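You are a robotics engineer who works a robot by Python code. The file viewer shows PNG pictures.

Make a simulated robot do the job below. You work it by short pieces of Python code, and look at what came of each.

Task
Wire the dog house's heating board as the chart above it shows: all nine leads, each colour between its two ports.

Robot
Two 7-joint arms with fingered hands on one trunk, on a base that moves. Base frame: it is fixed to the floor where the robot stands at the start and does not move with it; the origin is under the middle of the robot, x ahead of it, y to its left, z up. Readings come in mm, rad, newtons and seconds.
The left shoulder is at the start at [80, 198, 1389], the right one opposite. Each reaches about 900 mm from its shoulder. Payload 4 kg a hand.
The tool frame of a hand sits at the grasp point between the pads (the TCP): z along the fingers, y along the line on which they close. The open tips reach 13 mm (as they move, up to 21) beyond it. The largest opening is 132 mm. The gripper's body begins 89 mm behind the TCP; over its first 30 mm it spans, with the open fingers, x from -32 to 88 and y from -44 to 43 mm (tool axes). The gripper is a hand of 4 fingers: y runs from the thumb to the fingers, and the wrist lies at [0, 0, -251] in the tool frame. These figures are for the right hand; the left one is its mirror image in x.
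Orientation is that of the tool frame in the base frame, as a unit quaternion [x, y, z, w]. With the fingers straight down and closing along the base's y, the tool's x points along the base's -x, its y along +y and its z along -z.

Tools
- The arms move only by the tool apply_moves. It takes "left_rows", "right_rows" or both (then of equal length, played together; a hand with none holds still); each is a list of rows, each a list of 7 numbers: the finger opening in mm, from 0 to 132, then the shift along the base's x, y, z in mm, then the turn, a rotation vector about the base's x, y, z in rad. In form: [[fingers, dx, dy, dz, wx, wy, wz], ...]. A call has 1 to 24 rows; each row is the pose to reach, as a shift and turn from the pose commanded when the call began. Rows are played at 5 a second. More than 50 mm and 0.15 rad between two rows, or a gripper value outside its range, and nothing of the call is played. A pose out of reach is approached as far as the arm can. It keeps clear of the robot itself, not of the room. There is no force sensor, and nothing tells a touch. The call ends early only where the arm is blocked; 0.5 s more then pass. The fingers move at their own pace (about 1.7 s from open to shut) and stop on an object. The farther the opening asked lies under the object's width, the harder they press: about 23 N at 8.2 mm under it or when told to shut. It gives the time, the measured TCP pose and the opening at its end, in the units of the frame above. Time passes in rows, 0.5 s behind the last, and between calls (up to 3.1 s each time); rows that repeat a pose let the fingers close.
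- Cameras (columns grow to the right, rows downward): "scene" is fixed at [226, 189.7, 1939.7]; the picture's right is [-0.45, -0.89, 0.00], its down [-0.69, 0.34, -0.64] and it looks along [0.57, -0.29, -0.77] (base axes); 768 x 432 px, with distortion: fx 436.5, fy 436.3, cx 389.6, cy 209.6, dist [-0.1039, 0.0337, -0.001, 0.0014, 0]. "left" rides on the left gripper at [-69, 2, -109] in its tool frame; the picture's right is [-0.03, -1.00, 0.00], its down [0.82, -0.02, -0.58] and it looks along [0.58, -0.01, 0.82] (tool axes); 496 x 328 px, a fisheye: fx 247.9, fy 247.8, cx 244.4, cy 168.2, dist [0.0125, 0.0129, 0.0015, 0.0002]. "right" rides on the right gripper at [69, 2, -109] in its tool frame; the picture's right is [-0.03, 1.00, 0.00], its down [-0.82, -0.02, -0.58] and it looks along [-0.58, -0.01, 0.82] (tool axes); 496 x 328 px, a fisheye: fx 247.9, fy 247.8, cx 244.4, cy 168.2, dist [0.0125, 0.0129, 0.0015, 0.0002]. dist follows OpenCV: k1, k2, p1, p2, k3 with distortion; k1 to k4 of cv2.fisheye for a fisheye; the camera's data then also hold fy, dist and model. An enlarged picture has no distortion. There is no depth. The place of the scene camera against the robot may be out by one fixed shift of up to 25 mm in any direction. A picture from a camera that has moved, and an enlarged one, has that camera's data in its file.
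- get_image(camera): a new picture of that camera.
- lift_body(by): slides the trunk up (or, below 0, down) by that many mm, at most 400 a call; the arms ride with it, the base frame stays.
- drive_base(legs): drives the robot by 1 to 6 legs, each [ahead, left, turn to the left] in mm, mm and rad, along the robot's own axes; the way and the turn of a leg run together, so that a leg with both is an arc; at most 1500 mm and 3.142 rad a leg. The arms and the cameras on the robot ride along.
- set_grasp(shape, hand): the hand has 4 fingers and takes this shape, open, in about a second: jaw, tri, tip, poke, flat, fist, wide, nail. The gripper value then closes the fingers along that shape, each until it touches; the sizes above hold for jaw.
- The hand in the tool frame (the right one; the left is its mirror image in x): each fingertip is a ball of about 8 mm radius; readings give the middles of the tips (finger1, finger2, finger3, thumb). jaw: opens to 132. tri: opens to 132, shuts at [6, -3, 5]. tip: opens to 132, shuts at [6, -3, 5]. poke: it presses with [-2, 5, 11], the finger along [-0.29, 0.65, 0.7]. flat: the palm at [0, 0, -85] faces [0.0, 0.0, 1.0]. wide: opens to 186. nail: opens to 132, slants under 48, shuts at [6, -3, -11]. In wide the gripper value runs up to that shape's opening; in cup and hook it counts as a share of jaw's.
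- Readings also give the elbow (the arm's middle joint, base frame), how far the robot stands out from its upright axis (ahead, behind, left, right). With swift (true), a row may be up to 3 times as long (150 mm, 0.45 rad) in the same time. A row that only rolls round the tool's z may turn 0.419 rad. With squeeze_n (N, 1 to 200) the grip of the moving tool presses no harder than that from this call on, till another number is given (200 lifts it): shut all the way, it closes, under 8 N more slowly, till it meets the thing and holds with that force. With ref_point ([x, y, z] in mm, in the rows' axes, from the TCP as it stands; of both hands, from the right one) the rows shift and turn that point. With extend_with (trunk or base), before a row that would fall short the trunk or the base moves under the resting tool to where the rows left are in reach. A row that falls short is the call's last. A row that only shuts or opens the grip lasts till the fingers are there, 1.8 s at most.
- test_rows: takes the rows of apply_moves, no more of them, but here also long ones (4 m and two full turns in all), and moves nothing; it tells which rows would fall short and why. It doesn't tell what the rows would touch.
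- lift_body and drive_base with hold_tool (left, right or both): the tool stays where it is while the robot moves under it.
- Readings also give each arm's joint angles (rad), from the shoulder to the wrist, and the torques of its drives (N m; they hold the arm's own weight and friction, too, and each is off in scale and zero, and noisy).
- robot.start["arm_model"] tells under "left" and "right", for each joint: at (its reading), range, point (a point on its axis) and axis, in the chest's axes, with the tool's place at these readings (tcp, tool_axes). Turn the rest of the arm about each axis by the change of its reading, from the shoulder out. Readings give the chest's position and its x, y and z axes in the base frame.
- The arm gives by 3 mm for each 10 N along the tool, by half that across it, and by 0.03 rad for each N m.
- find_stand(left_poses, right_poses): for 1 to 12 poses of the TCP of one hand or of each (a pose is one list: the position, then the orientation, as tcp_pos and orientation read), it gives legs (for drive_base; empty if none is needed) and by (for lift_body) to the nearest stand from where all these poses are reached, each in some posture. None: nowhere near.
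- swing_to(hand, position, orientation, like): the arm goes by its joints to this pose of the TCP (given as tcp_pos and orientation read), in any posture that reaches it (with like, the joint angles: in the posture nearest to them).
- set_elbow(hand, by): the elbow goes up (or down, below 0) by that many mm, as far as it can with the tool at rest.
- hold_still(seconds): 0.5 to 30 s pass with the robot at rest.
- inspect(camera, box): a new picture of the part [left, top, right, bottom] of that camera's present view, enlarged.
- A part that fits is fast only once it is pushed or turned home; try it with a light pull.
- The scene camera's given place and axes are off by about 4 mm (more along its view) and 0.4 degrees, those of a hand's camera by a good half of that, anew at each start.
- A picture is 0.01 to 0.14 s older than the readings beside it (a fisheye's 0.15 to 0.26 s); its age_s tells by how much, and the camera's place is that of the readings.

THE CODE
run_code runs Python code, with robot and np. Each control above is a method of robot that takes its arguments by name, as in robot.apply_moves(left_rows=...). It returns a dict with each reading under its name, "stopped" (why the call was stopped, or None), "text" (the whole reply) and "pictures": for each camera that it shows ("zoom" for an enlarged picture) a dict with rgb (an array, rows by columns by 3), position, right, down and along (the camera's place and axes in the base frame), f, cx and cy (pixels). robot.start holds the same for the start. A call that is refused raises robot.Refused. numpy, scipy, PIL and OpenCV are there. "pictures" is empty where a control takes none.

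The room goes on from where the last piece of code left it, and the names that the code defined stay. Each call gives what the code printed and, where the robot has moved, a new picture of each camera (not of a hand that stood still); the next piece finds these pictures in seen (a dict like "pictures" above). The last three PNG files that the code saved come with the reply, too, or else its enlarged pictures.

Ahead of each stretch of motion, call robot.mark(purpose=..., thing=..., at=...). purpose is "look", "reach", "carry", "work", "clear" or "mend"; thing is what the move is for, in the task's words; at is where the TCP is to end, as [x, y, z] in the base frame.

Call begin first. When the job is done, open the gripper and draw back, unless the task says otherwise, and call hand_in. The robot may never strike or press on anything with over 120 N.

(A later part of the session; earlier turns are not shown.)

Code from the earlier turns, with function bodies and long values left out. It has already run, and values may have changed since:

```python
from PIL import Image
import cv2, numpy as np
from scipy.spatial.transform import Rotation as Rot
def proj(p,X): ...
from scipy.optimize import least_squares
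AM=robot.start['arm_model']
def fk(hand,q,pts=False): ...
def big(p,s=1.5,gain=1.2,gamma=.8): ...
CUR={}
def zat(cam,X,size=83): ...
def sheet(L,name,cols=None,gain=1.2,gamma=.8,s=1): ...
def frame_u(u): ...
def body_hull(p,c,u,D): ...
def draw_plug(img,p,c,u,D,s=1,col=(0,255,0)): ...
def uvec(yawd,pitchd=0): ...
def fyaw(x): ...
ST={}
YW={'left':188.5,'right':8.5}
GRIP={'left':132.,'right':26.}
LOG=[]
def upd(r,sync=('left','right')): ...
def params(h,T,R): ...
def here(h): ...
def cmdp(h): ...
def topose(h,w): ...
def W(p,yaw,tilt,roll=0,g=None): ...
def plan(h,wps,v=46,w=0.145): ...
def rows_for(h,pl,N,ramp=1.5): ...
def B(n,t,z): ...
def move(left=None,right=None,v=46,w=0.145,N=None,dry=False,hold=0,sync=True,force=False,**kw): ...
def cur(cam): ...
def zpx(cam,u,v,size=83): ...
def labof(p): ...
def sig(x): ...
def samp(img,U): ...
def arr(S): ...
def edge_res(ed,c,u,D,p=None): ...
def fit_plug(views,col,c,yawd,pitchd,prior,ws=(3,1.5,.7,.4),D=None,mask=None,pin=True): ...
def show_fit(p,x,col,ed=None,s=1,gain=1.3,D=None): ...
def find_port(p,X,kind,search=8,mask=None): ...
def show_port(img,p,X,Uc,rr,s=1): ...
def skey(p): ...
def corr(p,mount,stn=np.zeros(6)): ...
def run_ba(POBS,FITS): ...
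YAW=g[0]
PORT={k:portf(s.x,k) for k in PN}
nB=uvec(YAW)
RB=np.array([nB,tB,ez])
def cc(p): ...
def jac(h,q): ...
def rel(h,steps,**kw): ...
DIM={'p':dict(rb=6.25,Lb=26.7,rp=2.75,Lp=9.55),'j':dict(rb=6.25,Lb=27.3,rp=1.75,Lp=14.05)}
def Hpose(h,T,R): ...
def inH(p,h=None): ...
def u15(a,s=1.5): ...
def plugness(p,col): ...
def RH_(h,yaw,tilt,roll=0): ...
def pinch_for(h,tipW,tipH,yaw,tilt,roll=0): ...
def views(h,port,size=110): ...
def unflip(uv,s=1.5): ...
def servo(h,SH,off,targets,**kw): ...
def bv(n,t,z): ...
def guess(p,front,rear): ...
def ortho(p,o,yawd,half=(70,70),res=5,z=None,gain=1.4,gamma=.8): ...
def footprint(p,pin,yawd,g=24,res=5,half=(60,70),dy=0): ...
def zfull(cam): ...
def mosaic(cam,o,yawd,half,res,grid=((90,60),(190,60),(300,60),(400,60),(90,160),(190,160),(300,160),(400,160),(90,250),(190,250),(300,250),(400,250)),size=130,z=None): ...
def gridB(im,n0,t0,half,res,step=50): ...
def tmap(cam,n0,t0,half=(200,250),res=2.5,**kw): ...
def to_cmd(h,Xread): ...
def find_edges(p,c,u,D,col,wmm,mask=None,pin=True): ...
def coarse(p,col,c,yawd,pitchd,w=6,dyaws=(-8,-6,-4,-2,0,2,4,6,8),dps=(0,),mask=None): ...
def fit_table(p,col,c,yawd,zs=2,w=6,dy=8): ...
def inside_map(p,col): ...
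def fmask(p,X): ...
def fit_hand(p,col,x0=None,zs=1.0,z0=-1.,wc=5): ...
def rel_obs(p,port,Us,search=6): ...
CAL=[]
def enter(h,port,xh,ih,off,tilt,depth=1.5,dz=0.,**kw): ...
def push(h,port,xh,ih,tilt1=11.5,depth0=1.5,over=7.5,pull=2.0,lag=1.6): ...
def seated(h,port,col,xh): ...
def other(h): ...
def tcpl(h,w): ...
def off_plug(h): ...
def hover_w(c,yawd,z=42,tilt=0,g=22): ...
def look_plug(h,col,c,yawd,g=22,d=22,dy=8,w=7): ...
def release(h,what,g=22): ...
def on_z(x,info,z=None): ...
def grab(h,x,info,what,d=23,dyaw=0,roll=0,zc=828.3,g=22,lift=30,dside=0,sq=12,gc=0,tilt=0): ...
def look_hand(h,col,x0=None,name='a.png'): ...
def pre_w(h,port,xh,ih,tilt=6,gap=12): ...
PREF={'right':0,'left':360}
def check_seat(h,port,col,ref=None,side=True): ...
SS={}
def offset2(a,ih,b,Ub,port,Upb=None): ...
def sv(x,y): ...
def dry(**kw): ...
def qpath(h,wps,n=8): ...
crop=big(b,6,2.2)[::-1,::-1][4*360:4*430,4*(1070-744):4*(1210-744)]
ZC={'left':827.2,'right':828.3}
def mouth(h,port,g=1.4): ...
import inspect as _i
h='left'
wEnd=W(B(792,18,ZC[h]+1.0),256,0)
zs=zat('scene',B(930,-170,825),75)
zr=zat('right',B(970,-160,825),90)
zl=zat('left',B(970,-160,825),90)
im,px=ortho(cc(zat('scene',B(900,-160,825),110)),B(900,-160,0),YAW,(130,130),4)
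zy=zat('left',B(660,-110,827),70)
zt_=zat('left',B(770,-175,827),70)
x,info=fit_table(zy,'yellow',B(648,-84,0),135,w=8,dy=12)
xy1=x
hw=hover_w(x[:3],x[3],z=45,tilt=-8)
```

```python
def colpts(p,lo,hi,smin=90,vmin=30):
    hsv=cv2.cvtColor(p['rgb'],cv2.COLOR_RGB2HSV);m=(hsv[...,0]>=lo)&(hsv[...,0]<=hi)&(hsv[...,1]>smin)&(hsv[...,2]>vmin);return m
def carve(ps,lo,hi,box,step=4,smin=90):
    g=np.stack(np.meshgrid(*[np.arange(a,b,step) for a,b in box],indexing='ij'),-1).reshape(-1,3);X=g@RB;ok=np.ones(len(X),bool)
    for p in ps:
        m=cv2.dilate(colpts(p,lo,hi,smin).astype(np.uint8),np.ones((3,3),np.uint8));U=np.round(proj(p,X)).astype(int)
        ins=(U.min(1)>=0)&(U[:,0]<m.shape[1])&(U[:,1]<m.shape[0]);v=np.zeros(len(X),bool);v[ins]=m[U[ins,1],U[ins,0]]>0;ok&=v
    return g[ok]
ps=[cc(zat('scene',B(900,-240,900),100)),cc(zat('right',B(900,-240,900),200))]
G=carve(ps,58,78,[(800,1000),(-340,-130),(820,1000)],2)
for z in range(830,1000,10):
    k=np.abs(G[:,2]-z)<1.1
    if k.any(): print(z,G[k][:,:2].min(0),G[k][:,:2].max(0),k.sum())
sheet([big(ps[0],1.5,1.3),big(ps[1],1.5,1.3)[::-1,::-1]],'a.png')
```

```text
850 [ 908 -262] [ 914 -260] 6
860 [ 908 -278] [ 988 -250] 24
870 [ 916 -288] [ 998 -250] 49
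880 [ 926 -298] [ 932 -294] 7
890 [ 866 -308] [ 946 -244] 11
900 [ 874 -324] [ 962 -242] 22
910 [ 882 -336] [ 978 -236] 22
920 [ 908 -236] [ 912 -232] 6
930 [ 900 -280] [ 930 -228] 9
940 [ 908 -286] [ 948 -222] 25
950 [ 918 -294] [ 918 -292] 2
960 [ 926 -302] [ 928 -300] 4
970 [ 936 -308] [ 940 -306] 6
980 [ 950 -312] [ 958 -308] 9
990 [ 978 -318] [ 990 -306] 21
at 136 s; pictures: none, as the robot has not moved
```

```python
h='left'
hw=hover_w(xy1[:3],xy1[3],z=42,tilt=-5)
robot.mark(purpose='reach',thing='yellow plug',at=tcpl(h,np.r_[xy1[:3]-23*uvec(xy1[3]),xy1[3],-5,0]))
r=move(left=[W(B(760,0,895),225,0),W(B(700,-70,888),170,-3),hw],sync=False)
x,info=look_plug(h,'yellow',xy1[:3],xy1[3])
```

```text
STOPPED stopped in row 7 (left hand): the arm was blocked (arm near the robot's body); the commanded pose is now the measured one
left n 16 at [744.46 115.23 896.79 218.68  -0.04  -0.11] err [ 65.   111.86  26.6   77.73   4.96  -0.11] grip 26.1
yellow fit [656.52  23.74 828.69 139.23  -0.75] rms 0.36 n 62 score 0.40 sd [0.57 0.61 0.65]
at 138 s; pictures: scene, left, a.png
```

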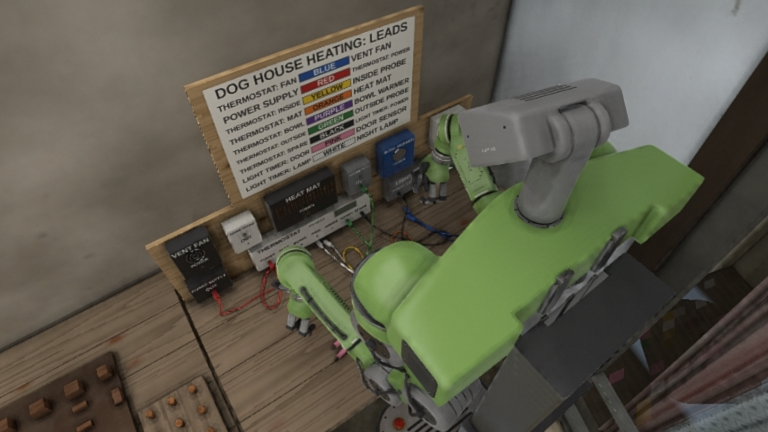

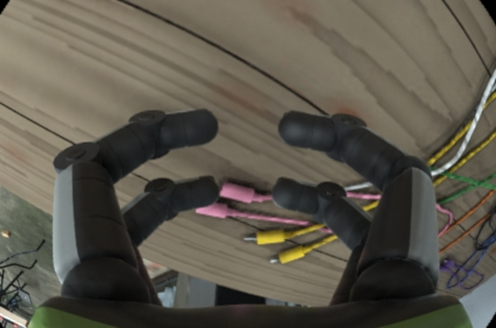

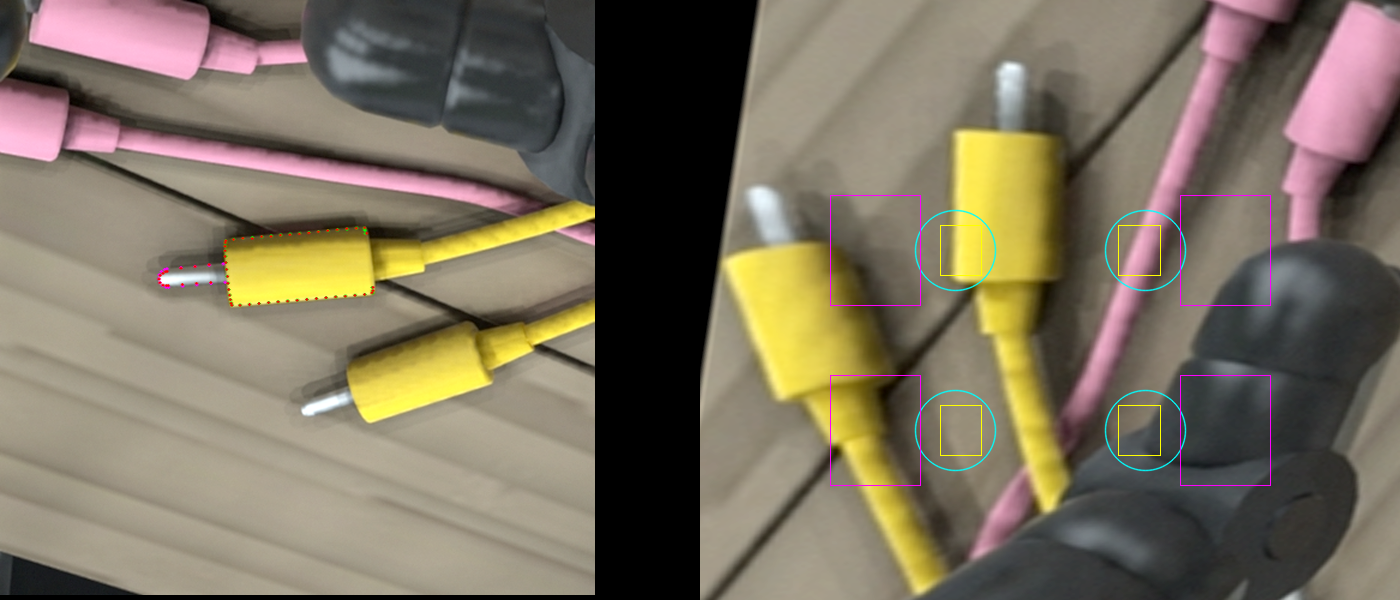

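```python
print(r['text'])
print(RB@np.array(ST['left_elbow']) if 'left_elbow' in ST else ST.keys())
print(AM['left']['range'])
GRIP['left']=26.1;YW['left']=218.7
print(cmdp('left'))
qpath('left',[W(B(700,-70,888),170,-3),hw])
dry(left=[W(B(700,-70,888),170,-3),hw])
dry(left=[W(B(720,-50,868),185,-3),hw])
```

```text
t: 138.0
left_tcp_pos: [758.5, 126.5, 885.8]
left_orientation: [-0.331, 0.943, 0.001, 0.0]
left_grip_width: 26.1
left_shape: nail
left_fingertips: [[-17.3, 20.8, -11.2], [17.4, 21.1, -10.8], [17.1, -20.9, -11.3], [-19.2, -20.5, -10.0]]
left_joint angles: [0.201, -0.658, 1.119, 1.529, 2.051, 2.63, -2.339]
left_joint torques: [-0.52, 3.69, 10.54, 5.57, -0.11, 0.19, 0.11]
left_elbow: [479.3, 23.1, 1046.3]
right_tcp_pos: [955.1, -319.5, 945.2]
right_orientation: [-0.68, 0.717, 0.108, 0.11]
right_grip_width: 22.8
right_shape: nail
right_fingertips: [[18.2, 19.1, -10.9], [-17.5, 19.0, -10.9], [-17.1, -18.0, -11.3], [19.4, -19.1, -11.3]]
right_joint angles: [0.215, -0.26, 1.307, 0.923, 2.45, 2.553, -0.911]
right_joint torques: [0.81, 11.53, 15.78, 7.72, 0.26, 0.18, -0.01]
right_elbow: [656.0, -376.3, 1099.4]
left joints allow a turn about the tool's z of: [0.175, -5.411]
trunk travel left (down, up): [-724.0, 116.0]
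robot x, y, heading: [422.8, -185.6, 0.147]
stands out: [575.0, 275.0, 333.0, 341.0]
chest position: [430.3, -184.7, 1313.8]
chest axes: [[0.9889, 0.1488, -0.0021], [-0.1488, 0.9889, -0.0001], [0.002, 0.0004, 1.0]]
stopped in row 7 (left hand): the arm was blocked (arm near the robot's body); the commanded pose is now the measured one
[ 477.02  -52.13 1046.3 ]
[[-1.8675, 1.8675], [-1.15192, 2.16421], [-0.45379, 1.65806], [0.03491, 2.56563], [-2.86234, 2.86234], [-2.86234, 2.86234], [-3.00197, 3.00197]]
[744.46 115.23 896.79 218.68  -0.04  -0.11]
[742. -17. 896.] [209.  -1.] [ 0.15 -0.72  1.13  1.57  2.08  2.6  -2.43] 0 j3 [ 366.  -68. 1187.] elbow [ 466.  -54. 1048.]
[731. -31. 895.] [199.  -1.] [ 0.09 -0.77  1.13  1.62  2.11  2.56 -2.51] 0 j3 [ 359.  -62. 1193.] elbow [ 451.  -54. 1049.]
[721. -45. 893.] [190.  -2.] [ 0.04 -0.82  1.12  1.67  2.14  2.52 -2.59] 0 j3 [ 352.  -56. 1199.] elbow [ 436.  -53. 1049.]
[710. -58. 891.] [180.  -2.] [-0.02 -0.87  1.11  1.72  2.18  2.47 -2.66] 0 j3 [ 347.  -49. 1205.] elbow [ 422.  -51. 1050.]
[700. -70. 888.] [170.  -3.] [-0.08 -0.91  1.09  1.76  2.23  2.42 -2.74] 0 j3 [ 344.  -41. 1211.] elbow [ 409.  -47. 1052.]
[690. -82. 884.] [160.  -4.] [-0.13 -0.94  1.07  1.8   2.27  2.37 -2.81] 0 j3 [ 341.  -33. 1215.] elbow [ 397.  -41. 1053.]
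[681. -93. 878.] [151.  -4.] [-0.19 -0.97  1.04  1.83  2.32  2.32 -2.89] 0 j3 [ 339.  -25. 1219.] elbow [ 386.  -35. 1054.]
[ 672. -103.  870.] [141.  -5.] [-0.24 -0.99  1.01  1.86  2.38  2.26 -2.97] 0 j3 [ 339.  -18. 1222.] elbow [ 377.  -28. 1055.]
11 every row is in reach
11 every row is in reach
at 138 s; pictures: scene
```

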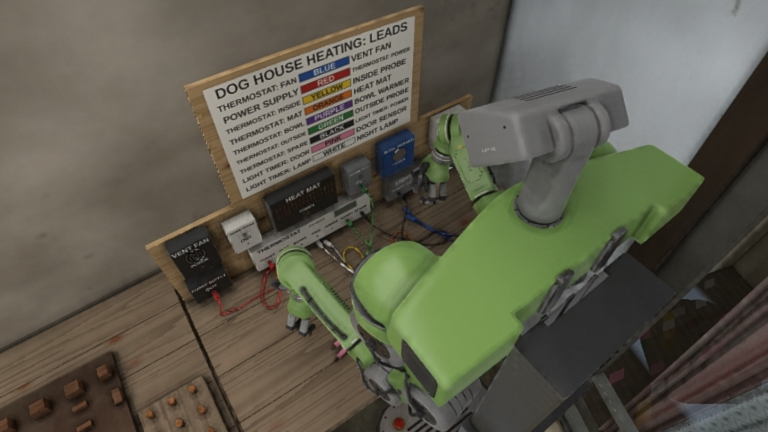

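```python
def fam(h,w,q0=None,j=2,vals=None):
    q=np.array(ST[h+'_joint angles']) if q0 is None else q0;Rc=np.array(ST['chest axes']);c=np.array(ST['chest position'])
    T,R=topose(h,w);p=Rc@(T-c);Rr=Rc@R;rg=np.array(AM[h]['range'])
    for v in vals:
        def f(y):
            qq=np.insert(y,j,v);P,RR=fk(h,qq)[:2];return np.r_[P-p,300*Rot.from_matrix(RR@Rr.T).as_rotvec()]
        y0=np.clip(np.delete(q,j),np.delete(rg[:,0],j)+1e-3,np.delete(rg[:,1],j)-1e-3)
        s=least_squares(f,y0,bounds=(np.delete(rg[:,0],j),np.delete(rg[:,1],j)));qq=np.insert(s.x,j,v);P=fk(h,qq,True)[2]
        print(np.round(qq,2),round(np.linalg.norm(s.fun),1),'j3',np.round(RB@(Rc.T@P[2]+c)),'elbow',np.round(RB@(Rc.T@P[3]+c)),'wrist',np.round(RB@(Rc.T@P[5]+c)))
fam('left',cmdp('left'),vals=[.4,.6,.8,1,1.12,1.3,1.5,1.65]);print()
fam('left',hw[0],vals=[.4,.6,.8,1,1.12,1.3,1.5,1.65])
print(RB@np.array(ST['chest position']))
```

```text
[ 0.2  -0.29  0.4   2.01  1.84  2.86 -2.55] 25.5 j3 [ 428.  -62. 1153.] elbow [481. -51. 990.] wrist [ 755.    3. 1118.]
[ 0.2  -0.38  0.6   1.88  1.84  2.86 -2.55] 17.0 j3 [ 414.  -64. 1158.] elbow [ 484.  -51. 1002.] wrist [ 760.    4. 1125.]
[ 0.2  -0.47  0.8   1.75  1.84  2.86 -2.55] 6.1 j3 [ 400.  -67. 1164.] elbow [ 487.  -50. 1017.] wrist [ 766.    5. 1133.]
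[ 0.2  -0.58  1.    1.61  1.95  2.75 -2.44] 0.0 j3 [ 385.  -70. 1173.] elbow [ 485.  -50. 1035.] wrist [ 769.    6. 1137.]
[ 0.2  -0.65  1.12  1.52  2.05  2.63 -2.34] 0.0 j3 [ 375.  -72. 1180.] elbow [ 481.  -51. 1047.] wrist [ 769.    6. 1137.]
[ 0.2  -0.76  1.3   1.39  2.17  2.48 -2.22] 0.0 j3 [ 361.  -75. 1193.] elbow [ 476.  -52. 1067.] wrist [ 769.    6. 1137.]
[ 0.2  -0.89  1.5   1.23  2.28  2.33 -2.11] 0.0 j3 [ 348.  -77. 1208.] elbow [ 471.  -53. 1091.] wrist [ 769.    6. 1137.]
[ 0.2  -0.98  1.65  1.1   2.35  2.22 -2.04] 0.0 j3 [ 339.  -79. 1220.] elbow [ 469.  -53. 1111.] wrist [ 769.    6. 1137.]

[-0.3  -0.64  0.4   2.24  2.24  2.43 -3.  ] 17.7 j3 [ 380.  -22. 1179.] elbow [ 376.  -21. 1007.] wrist [ 655. -109. 1102.]
[-0.28 -0.75  0.6   2.12  2.27  2.39 -3.  ] 11.8 j3 [ 366.  -20. 1190.] elbow [ 377.  -23. 1019.] wrist [ 660. -107. 1105.]
[-0.26 -0.86  0.8   1.99  2.31  2.35 -3.  ] 4.8 j3 [ 353.  -19. 1204.] elbow [ 378.  -26. 1034.] wrist [ 666. -103. 1109.]
[-0.24 -0.99  1.    1.86  2.37  2.27 -2.97] 0.0 j3 [ 340.  -18. 1221.] elbow [ 377.  -28. 1054.] wrist [ 670. -101. 1111.]
[-0.24 -1.07  1.12  1.78  2.42  2.19 -2.93] 0.0 j3 [ 332.  -16. 1234.] elbow [ 375.  -27. 1068.] wrist [ 670. -101. 1111.]
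[-0.24 -1.15  1.3   1.63  2.45  2.14 -2.9 ] 9.8 j3 [ 327.  -15. 1246.] elbow [ 385.  -30. 1085.] wrist [ 682. -104. 1112.]
[-0.24 -1.15  1.5   1.38  2.44  2.15 -2.9 ] 34.1 j3 [ 327.  -15. 1246.] elbow [ 415.  -37. 1100.] wrist [ 713. -111. 1113.]
[-0.24 -1.15  1.65  1.18  2.46  2.12 -2.89] 50.2 j3 [ 327.  -15. 1246.] elbow [ 435.  -42. 1115.] wrist [ 733. -116. 1111.]
[ 396.12 -249.72 1313.8 ]
at 138 s; pictures: none, as the robot has not moved
```

```python
print(len(LOG))
def T_(h,wps,n=None):
    pl=plan(h,wps);n=n or min(24,int(np.ceil(pl[2][-1]+1.35)));t=robot.test_rows(**{h+'_rows':rows_for(h,pl,n)[0]});return t['text'].split('\n')[0][:260]
c0=cmdp('left')
for dz in(-30,0,15,30,50):
    print('dz',dz,T_('left',[W(c0[:3]+[0,0,dz],218,0),W(B(700,-70,888+dz),170,-3),W(hw[0][:3]+[0,0,dz],141,-5)]))
for dy in(-10,-20,-30,-40): print('dyaw',dy,T_('left',[W(c0[:3],c0[3]+dy,0)]))
for dn,dt in((-30,0),(-60,0),(0,-40),(0,-80),(0,40)): print(dn,dt,T_('left',[W(c0[:3]+bv(dn,dt,0),c0[3],0)]))
print(T_('left',[W(B(740,-50,872),200,0),W(B(700,-95,870),165,-3),hw]))
```

```text
0
dz -30 every row is in reach
dz 0 every row is in reach
dz 15 every row is in reach
dz 30 left hand would fall short: row 3, 4, 5, 6, 7, 8, 9, 10, 11, 12 (row 3: the arm would meet the robot's body; short by 15.0 mm and 0.122 rad; another posture of the arm reaches the last pose; with extend_with the robot looks for a place from which the rows are 
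dz 50 left hand would fall short: row 2, 3, 4, 5, 6, 7, 8, 9, 10, 11, 12 (row 2: the arm would meet the robot's body; short by 34.0 mm and 0.035 rad; another posture of the arm reaches the last pose; with extend_with the robot looks for a place from which the rows a
dyaw -10 every row is in reach
dyaw -20 every row is in reach
dyaw -30 every row is in reach
dyaw -40 every row is in reach
-30 0 every row is in reach
-60 0 left hand would fall short: row 3 (row 3: the arm would meet the robot's body; short by 9.0 mm and 0.0 rad; the last pose is in reach with the trunk moved by 50.0 mm; with extend_with the robot looks for a place from which the rows are in reach)
0 -40 every row is in reach
0 -80 every row is in reach
0 40 every row is in reach
every row is in reach
at 138 s; pictures: scene
```

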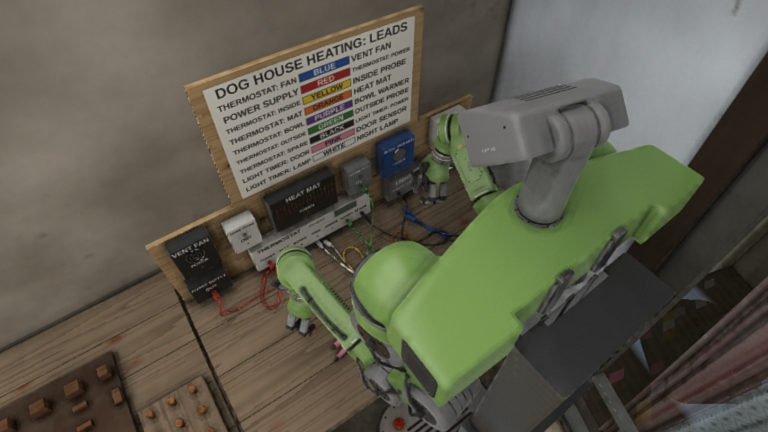

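```python
h='left'
hw=hover_w(x[:3],x[3],z=38,tilt=-4)
r=move(left=[W(B(755,-45,872),205,0),W(B(715,-95,866),170,-2),hw],sync=False)
x,info=look_plug(h,'yellow',x[:3],x[3])
```

```text
left n 11 at [677.82   2.76 866.08 139.24  -4.1    0.19] err [-1.42 -1.39 -0.11  0.01 -0.1   0.19] grip 23.4
yellow fit [654.28  23.14 828.7  137.54  -1.17] rms 0.39 n 63 score 0.45 sd [0.23 0.19 0.36]
at 141 s; pictures: scene, left, a.png
```

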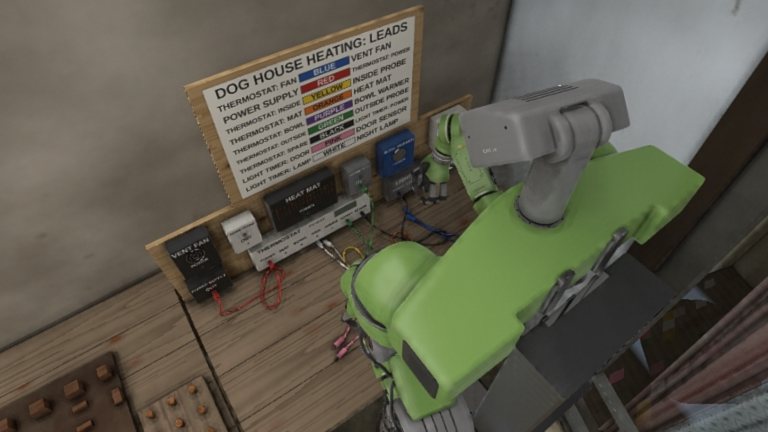

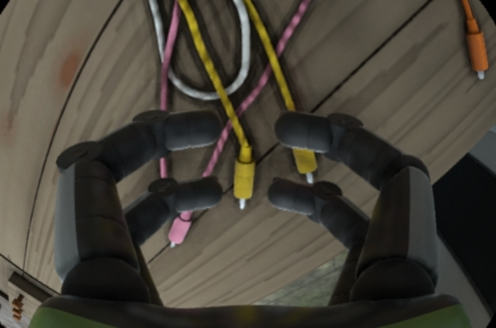

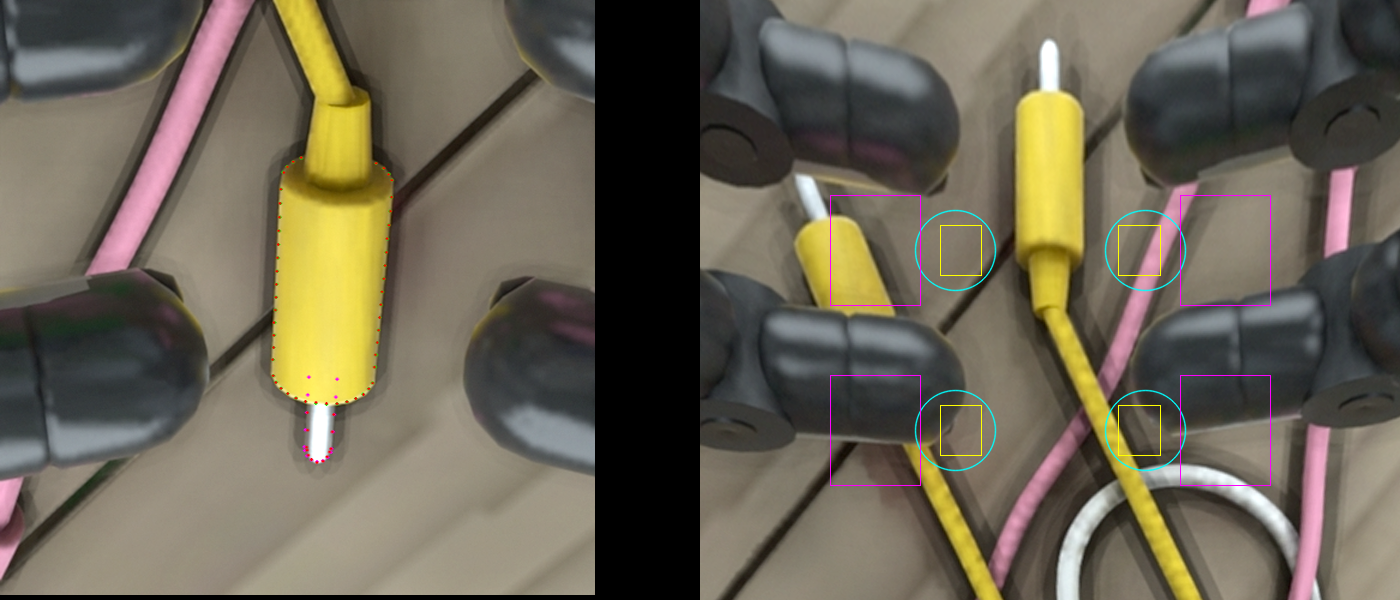

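```python
def grab2(h,x,info,what,d=22,yaw0=0,dyaw=0,zc=None,g=18,lift=30,dside=0,gc=6,tilt=0,gend=0,roll=0):
    c=on_z(x,info);u=uvec(x[3]);e=here(h)-cmdp(h);pc=c-d*u+dside*uvec(x[3]+90)-e[:3];pc[2]=zc or ZC[h];yw=x[3]+dyaw-e[3];yw+=360*np.round((YW[h]-yw)/360)
    robot.mark(purpose='reach',thing=what,at=tcpl(h,np.r_[pc,yw,tilt,roll]))
    c0=cmdp(h);D=pc-c0[:3];A=np.array([yw,tilt,roll])-c0[3:];Y=np.array([yaw0,0,0]);n=max(2,int(np.ceil((-D[2]-12)/16)),int(np.ceil(np.linalg.norm(A+Y)/7)))
    st=[(g,np.r_[D[:2]*min(1,(i+1)/n*1.15),(D[2]+12)*(i+1)/n],(A+Y)*min(1,(i+1)/n*1.15)) for i in range(n)]+[(g,D+[0,0,3],A+Y),(g,D,A+Y/2),(g,D,A),(gc,D,A),(gc,D,A)]
    st+=[(gc if z<20 else gend,D+[0,0,z],A) for z in(5,15,30,46) if z<=lift]
    return rel(h,st,squeeze_n=12)
r=grab2('left',x,info,'yellow plug',d=22,yaw0=12,g=18,dside=1,tilt=-4,lift=30)
xh,ih,im=look_hand('left','yellow')
sheet([im,big(zpx('left',250,130,260),1.3,1.4)],'a.png')
```

```text
left at [669.25   8.98 857.55 137.29  -3.92  -0.05] err [-1.01 -0.76  0.35 -0.23  0.08 -0.05] grip 3.2 tq [-0.79, -0.1, 8.18, 5.46, -0.07, 0.27, 0.02]
yellow in hand [19.47 -2.38 -1.89 -3.41  1.16] sd [0.43 0.05 0.35 0.2  0.78] rms 0.45 n 40 b [ 0.   -1.22 -2.28] S [31.74 -3.11 -1.64]
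at 144 s; pictures: scene, left, a.png
```

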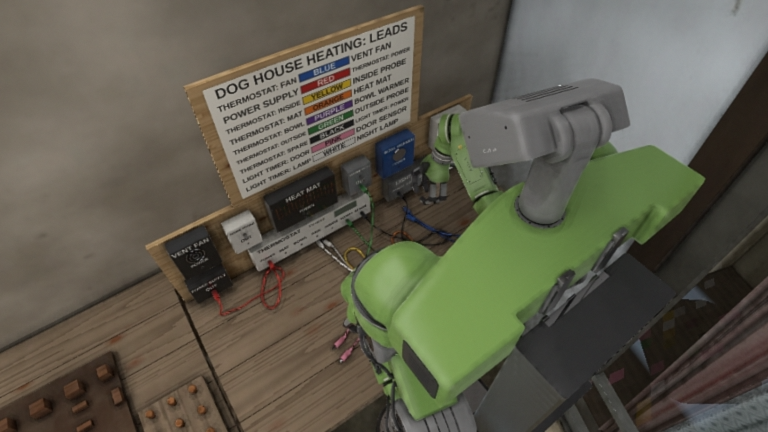

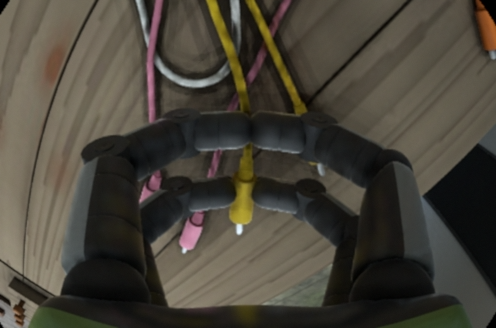

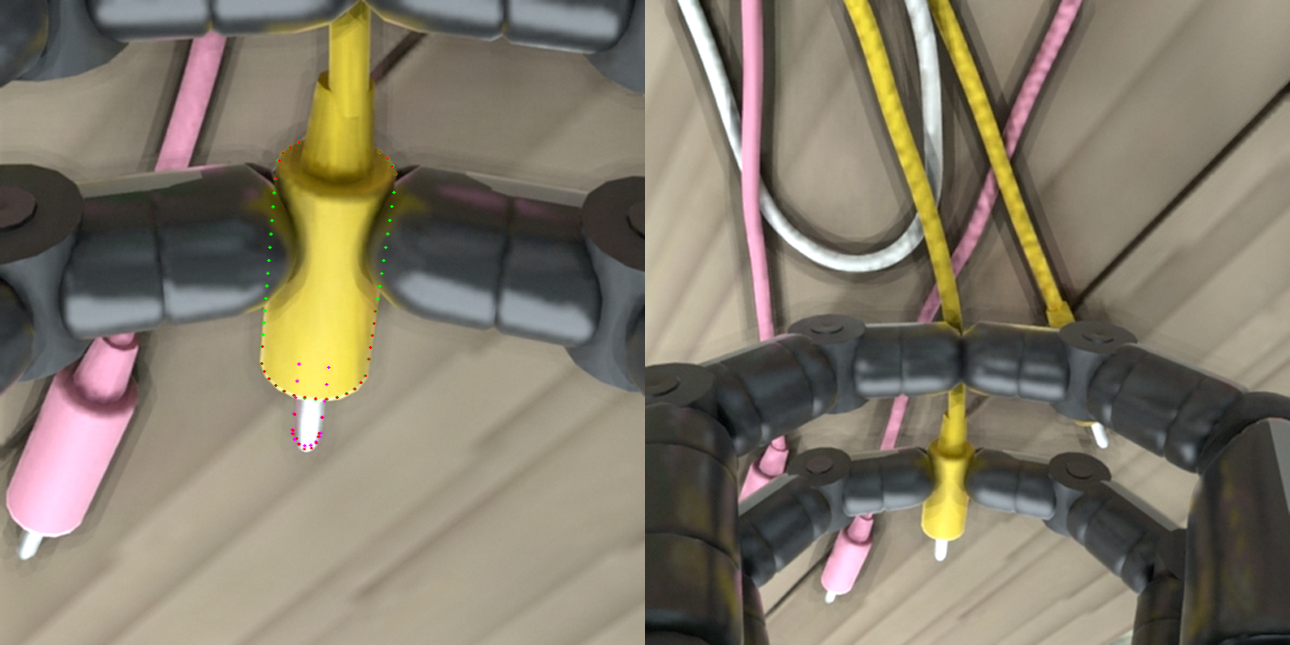

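```python
h='left';print(PREF)
pre=pre_w(h,'T_inside',xh,ih,tilt=6);print(pre,RB@pre[:3])
w1=[W(B(685,-150,880),185,0),W(B(735,-200,920),243,0),W(B(785,-200,950),288,0)]
print(T_(h,w1),'|',T_(h,[W(w[0][:3]+[0,0,25],*w[0][3:5]) for w in w1]))
robot.mark(purpose='carry',thing='yellow plug',at=tcpl(h,pre))
r=move(left=w1,sync=False)
if not r.get('stopped'):
    cur(h);mid=big(CUR[h],1.3,1.4)
    xh,ih,im=look_hand(h,'yellow',xh);sheet([im,big(zpx('left',250,130,300),1.3,1.4)],'a.png')
    if ih['n']>25 and abs(xh[3])<12:
        pre=pre_w(h,'T_inside',xh,ih,tilt=6)
        r=move(left=[W(B(860,-168,955),338,1),W(B(925,-178,912),366,4),W(pre[:3]+bv(-10,4,8),pre[3],6),(pre,None)],sync=False)
        a,b=views(h,'T_inside');xh,ih=fit_hand(a,'yellow',xh)
        sheet([show_fit(ih['q'],xh,'yellow',ih['eds'][0],1.5,1.4),big(b,1.5,1.2)[::-1,::-1]],'a.png')
```

```text
{'right': 0, 'left': 360}
[985.46 -46.09 864.18 372.41   6.     0.  ] [ 966.13 -199.62  864.18]
every row is in reach | every row is in reach
left n 20 at [806.17 -76.92 950.44 288.23  -0.19  -0.13] err [-0.45 -2.14  0.44  0.23 -0.19 -0.13] grip 2.8
yellow in hand [20.35 -1.05 -0.59 -2.77  2.78] sd [0.39 0.05 0.33 0.21 0.68] rms 0.32 n 41 b [ 0.   -0.07 -1.58] S [32.62 -1.64  0.  ]
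left n 13 at [986.86 -47.95 863.36 371.73   5.79   0.33] err [ 1.83 -0.64  0.9  -0.03 -0.21  0.33] grip 0.8
yellow in hand [18.9  -1.24 -2.32 -2.06  0.76] sd [0.47 0.05 0.38 0.18 0.9 ] rms 0.63 n 36 b [ 0.   -0.56 -2.57] S [31.19 -1.68 -2.16]
at 152 s; pictures: scene, left, a.png
```

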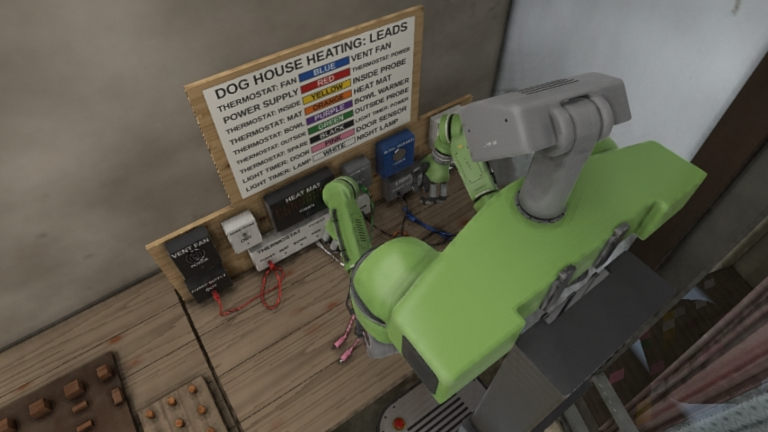

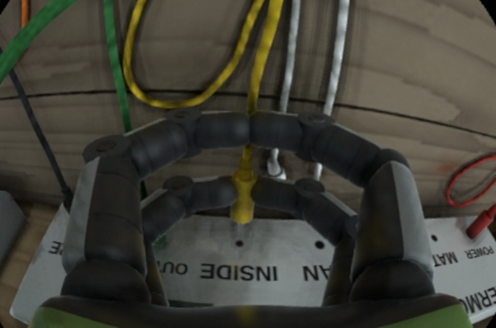

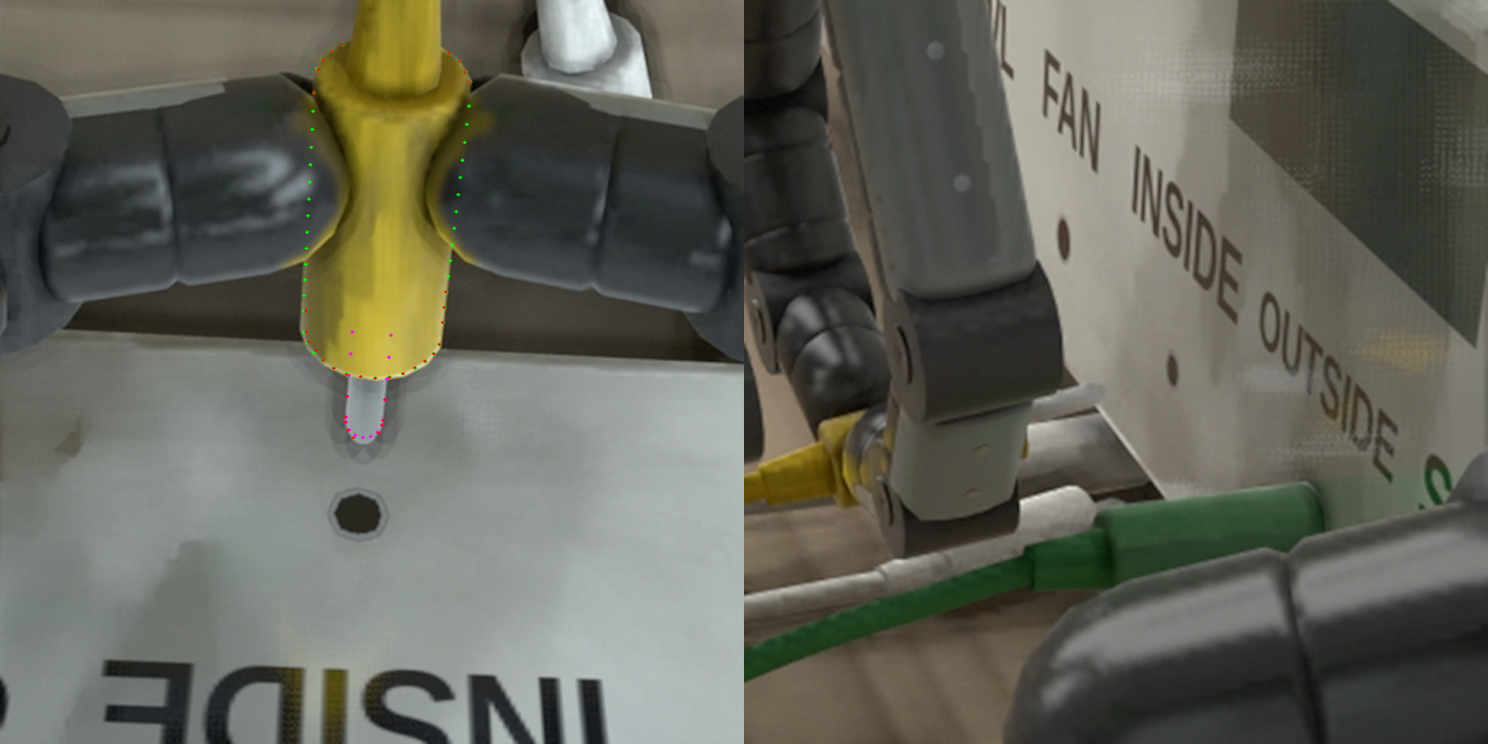

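```python
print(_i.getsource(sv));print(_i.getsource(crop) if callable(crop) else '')
I=big(b,1.5,1.2)[::-1,::-1]
def cropS(b,x0,y0,w=200,hh=120,s=6,g=1.2):
    I=np.ascontiguousarray(big(b,1.5,g)[::-1,::-1]);c=cv2.resize(I[y0:y0+hh,x0-744:x0-744+w],None,fx=s,fy=s,interpolation=cv2.INTER_CUBIC)
    c=cv2.normalize(c,None,0,255,cv2.NORM_MINMAX)
    for x in range(0,w,20): cv2.putText(c,str(x0+x),(x*s,12),0,.45,(255,255,0),1);cv2.line(c,(x*s+s//2,14),(x*s+s//2,24),(255,255,0),1)
    for y in range(20,hh,20): cv2.putText(c,str(y0+y),(0,y*s),0,.45,(255,255,0),1);cv2.line(c,(0,y*s+s//2),(30,y*s+s//2),(255,255,0),1)
    return c
Image.fromarray(cropS(b,1000,320)).save('a.png')
off=offset2(a,ih,b,sv(1093,395),'T_inside',sv(1172,370))
```

```text
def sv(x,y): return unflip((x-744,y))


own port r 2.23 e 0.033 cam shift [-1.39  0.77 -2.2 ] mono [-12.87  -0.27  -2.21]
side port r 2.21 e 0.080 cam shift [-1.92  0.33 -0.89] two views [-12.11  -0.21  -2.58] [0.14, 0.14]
at 152 s; pictures: a.png
```

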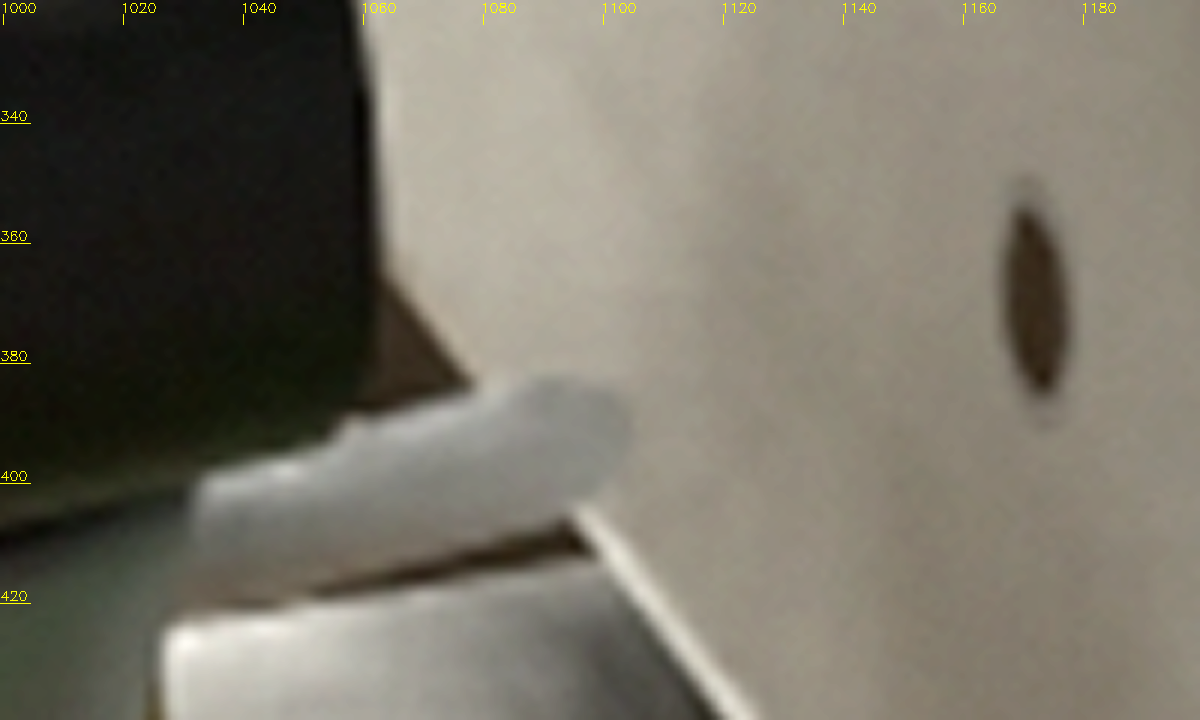

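```python
off=offset2(a,ih,b,sv(1093,394),'T_inside',sv(1172,370))
r=enter('left','T_inside',xh,ih,off,6,depth=2.5)
a,b=mouth('left','T_inside')
```

```text
own port r 2.23 e 0.033 cam shift [-1.39  0.77 -2.2 ] mono [-12.87  -0.27  -2.21]
side port r 2.21 e 0.080 cam shift [-1.92  0.33 -0.89] two views [-12.15  -0.2   -2.48] [0.2, 0.2]
left at [997.41 -46.04 863.52 371.27   5.66   0.13] err [-2.   -1.6  -1.41  0.21 -0.34  0.13] grip 0.8 tq [0.08, 15.9, 11.71, 6.12, -0.3, -0.49, 0.1]
at 153 s; pictures: scene, left, a.png
```

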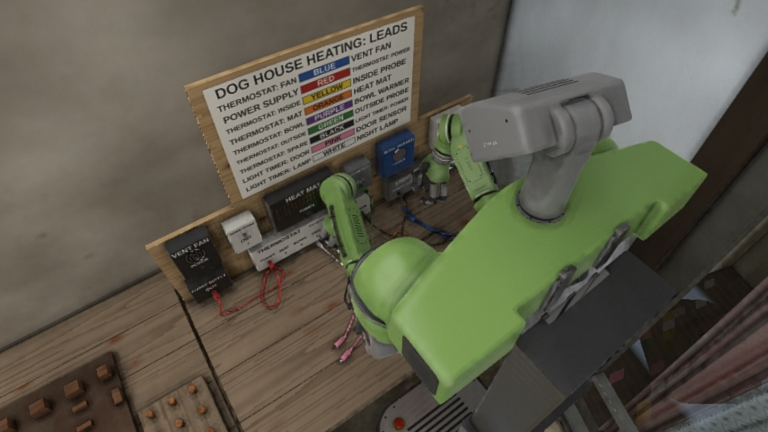

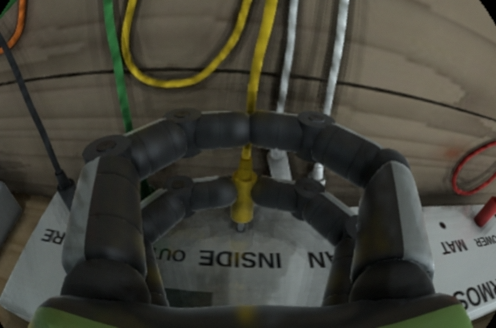

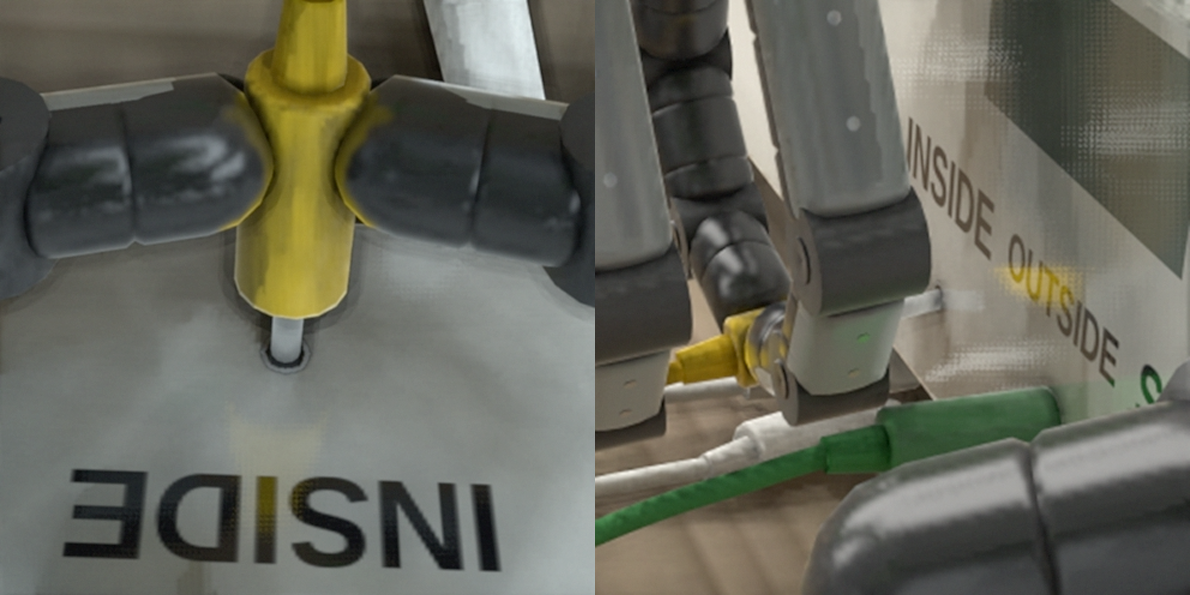

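```python
Image.fromarray(cropS(b,1080,320)).save('a.png')
x2,i2=fit_hand(a,'yellow',xh)
z_=zat('left',PORT['T_inside'],42);Image.fromarray(big(z_,1.6,1.5)).save('b.png')
print(RB@(here('left')-cmdp('left'))[:3])
```

```text
yellow in hand [19.31 -2.32 -1.02 -2.03 -0.15] sd [0.42 0.05 0.37 0.19 0.63] rms 0.59 n 37 b [ 0.   -1.64 -0.97] S [31.6  -2.76 -1.05]
[-2.23 -1.27 -1.41]
at 153 s; pictures: a.png, b.png
```

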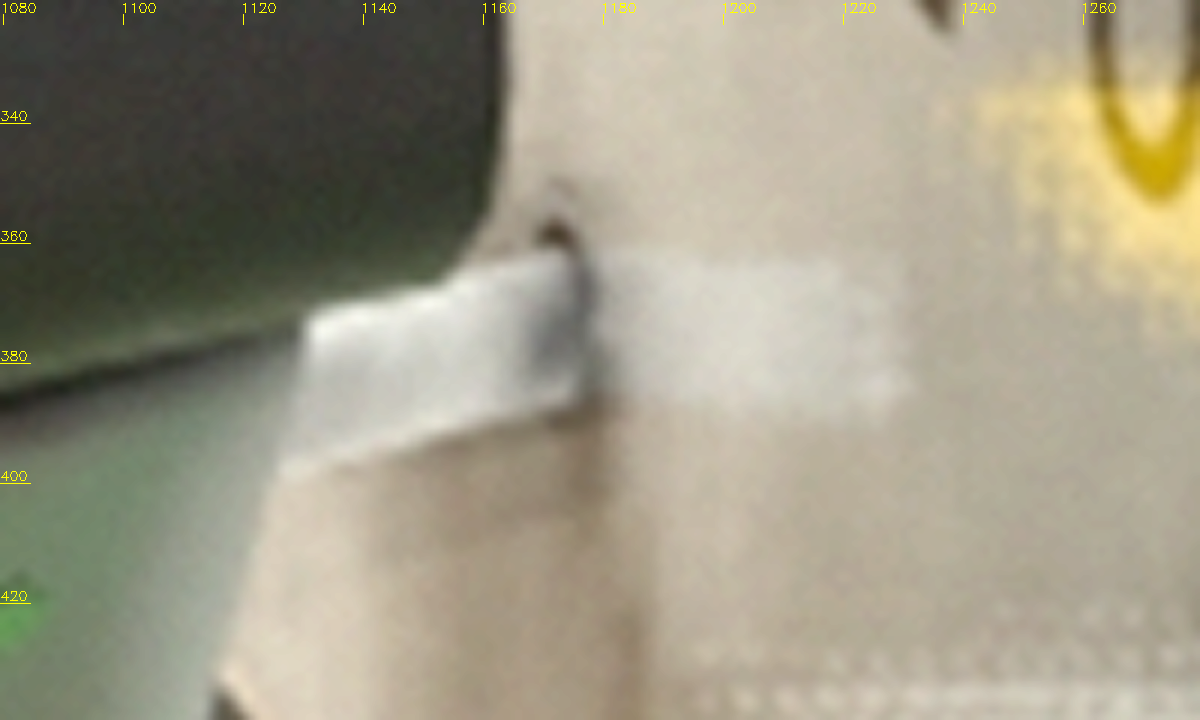

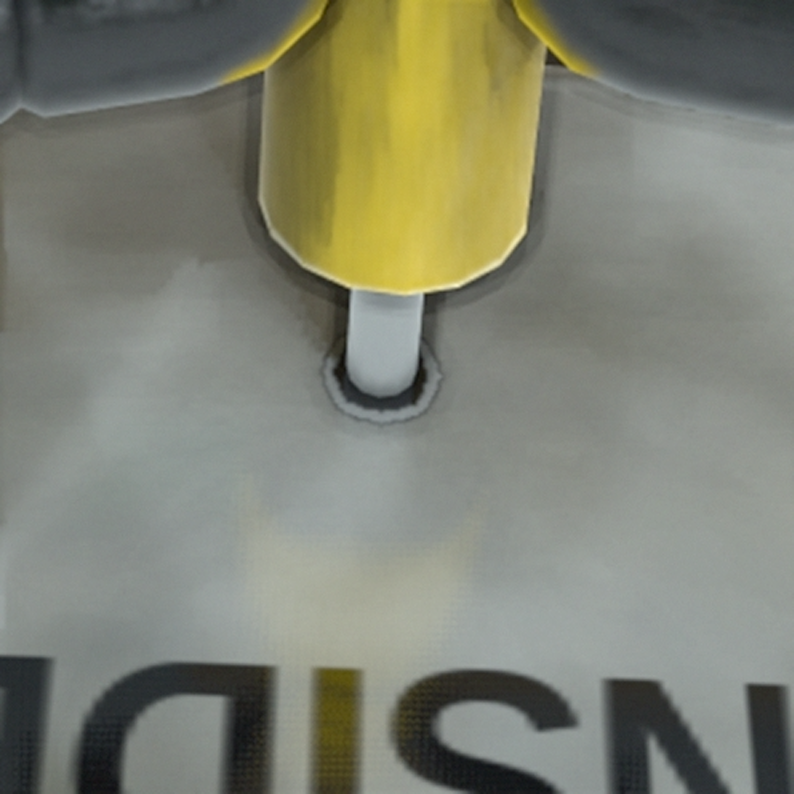

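```python
r=push('left','T_inside',xh,ih,tilt1=11.5,depth0=1.2)
a,b=check_seat('left','T_inside','yellow')
```

```text
left at [1007.42  -44.73  869.32  370.86   11.31    0.19] err [-0.98 -1.71  0.71 -0.21 -0.19  0.19] grip 0.6 tq [0.24, 13.72, 11.42, 5.4, -0.55, -0.06, 0.01]
at 156 s; pictures: scene, left, a.png
```

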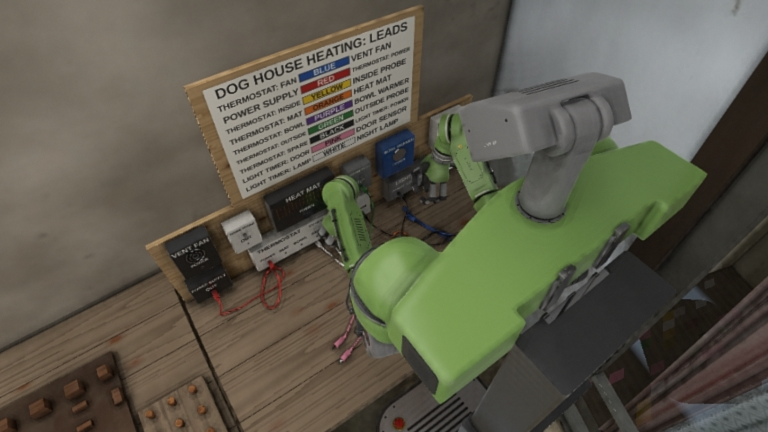

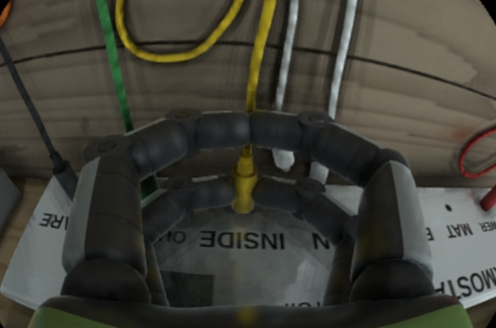

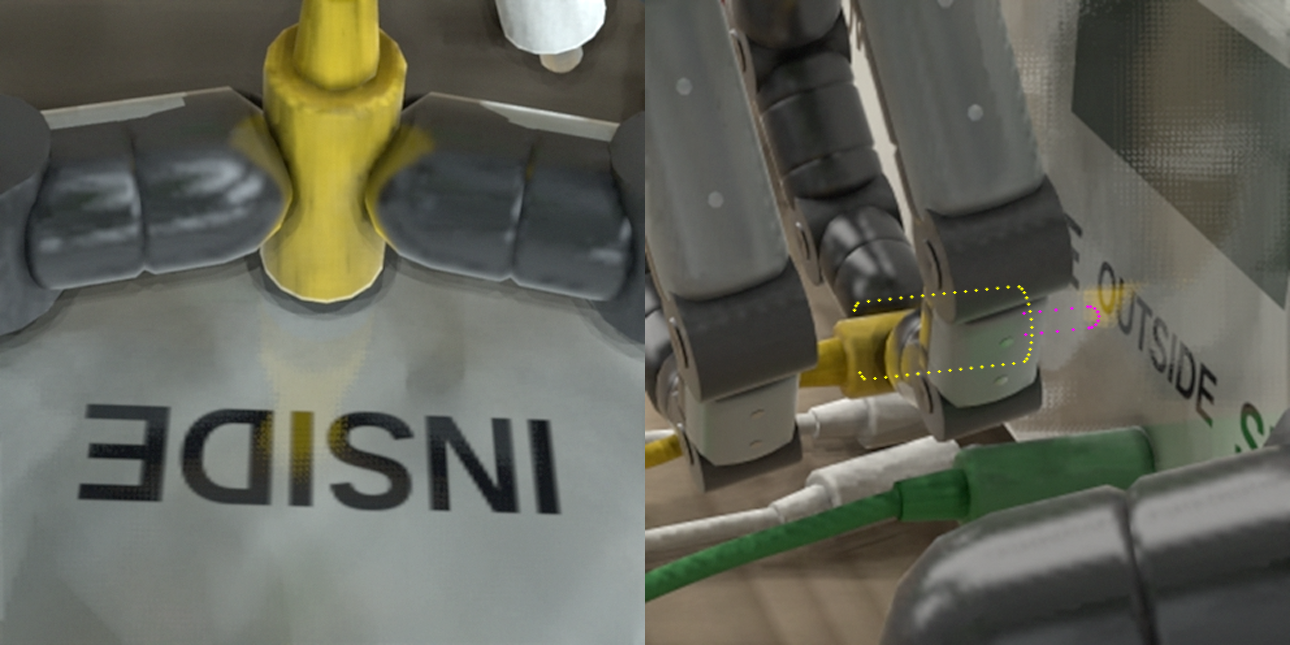

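```python
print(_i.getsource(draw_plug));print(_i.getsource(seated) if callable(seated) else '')
cur('right');bb=zat('right',(PORT['T_inside']+PORT['T_outside'])/2-14*nB,42)
pb=cc(bb);pb['position']=pb['position']+SS['sideshift'];img=big(pb,2.4,1.2)
for p_ in('T_inside','T_outside'): draw_plug(img,pb,PORT[p_],nB,DIM['j'],2.4,(0,255,255))
Image.fromarray(img[::-1,::-1]).save('a.png')
xs,is_=fit_plug([cc(a)],'yellow',PORT['T_inside']-2*nB,YAW,3,lambda y:np.r_[(y[2]-PORT['T_inside'][2])/1.5,(y[4]-3)/10],ws=(1.5,.8,.4))
print(RB@(xs[:3]-PORT['T_inside']),xs[3:],is_['rms'])
```

```text
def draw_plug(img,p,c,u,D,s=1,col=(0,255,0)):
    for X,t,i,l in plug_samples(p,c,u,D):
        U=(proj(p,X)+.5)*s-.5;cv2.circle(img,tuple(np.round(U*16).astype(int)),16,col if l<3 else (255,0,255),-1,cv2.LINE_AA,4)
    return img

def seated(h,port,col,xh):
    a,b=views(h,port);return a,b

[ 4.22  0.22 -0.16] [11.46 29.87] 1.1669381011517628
at 156 s; pictures: a.png
```

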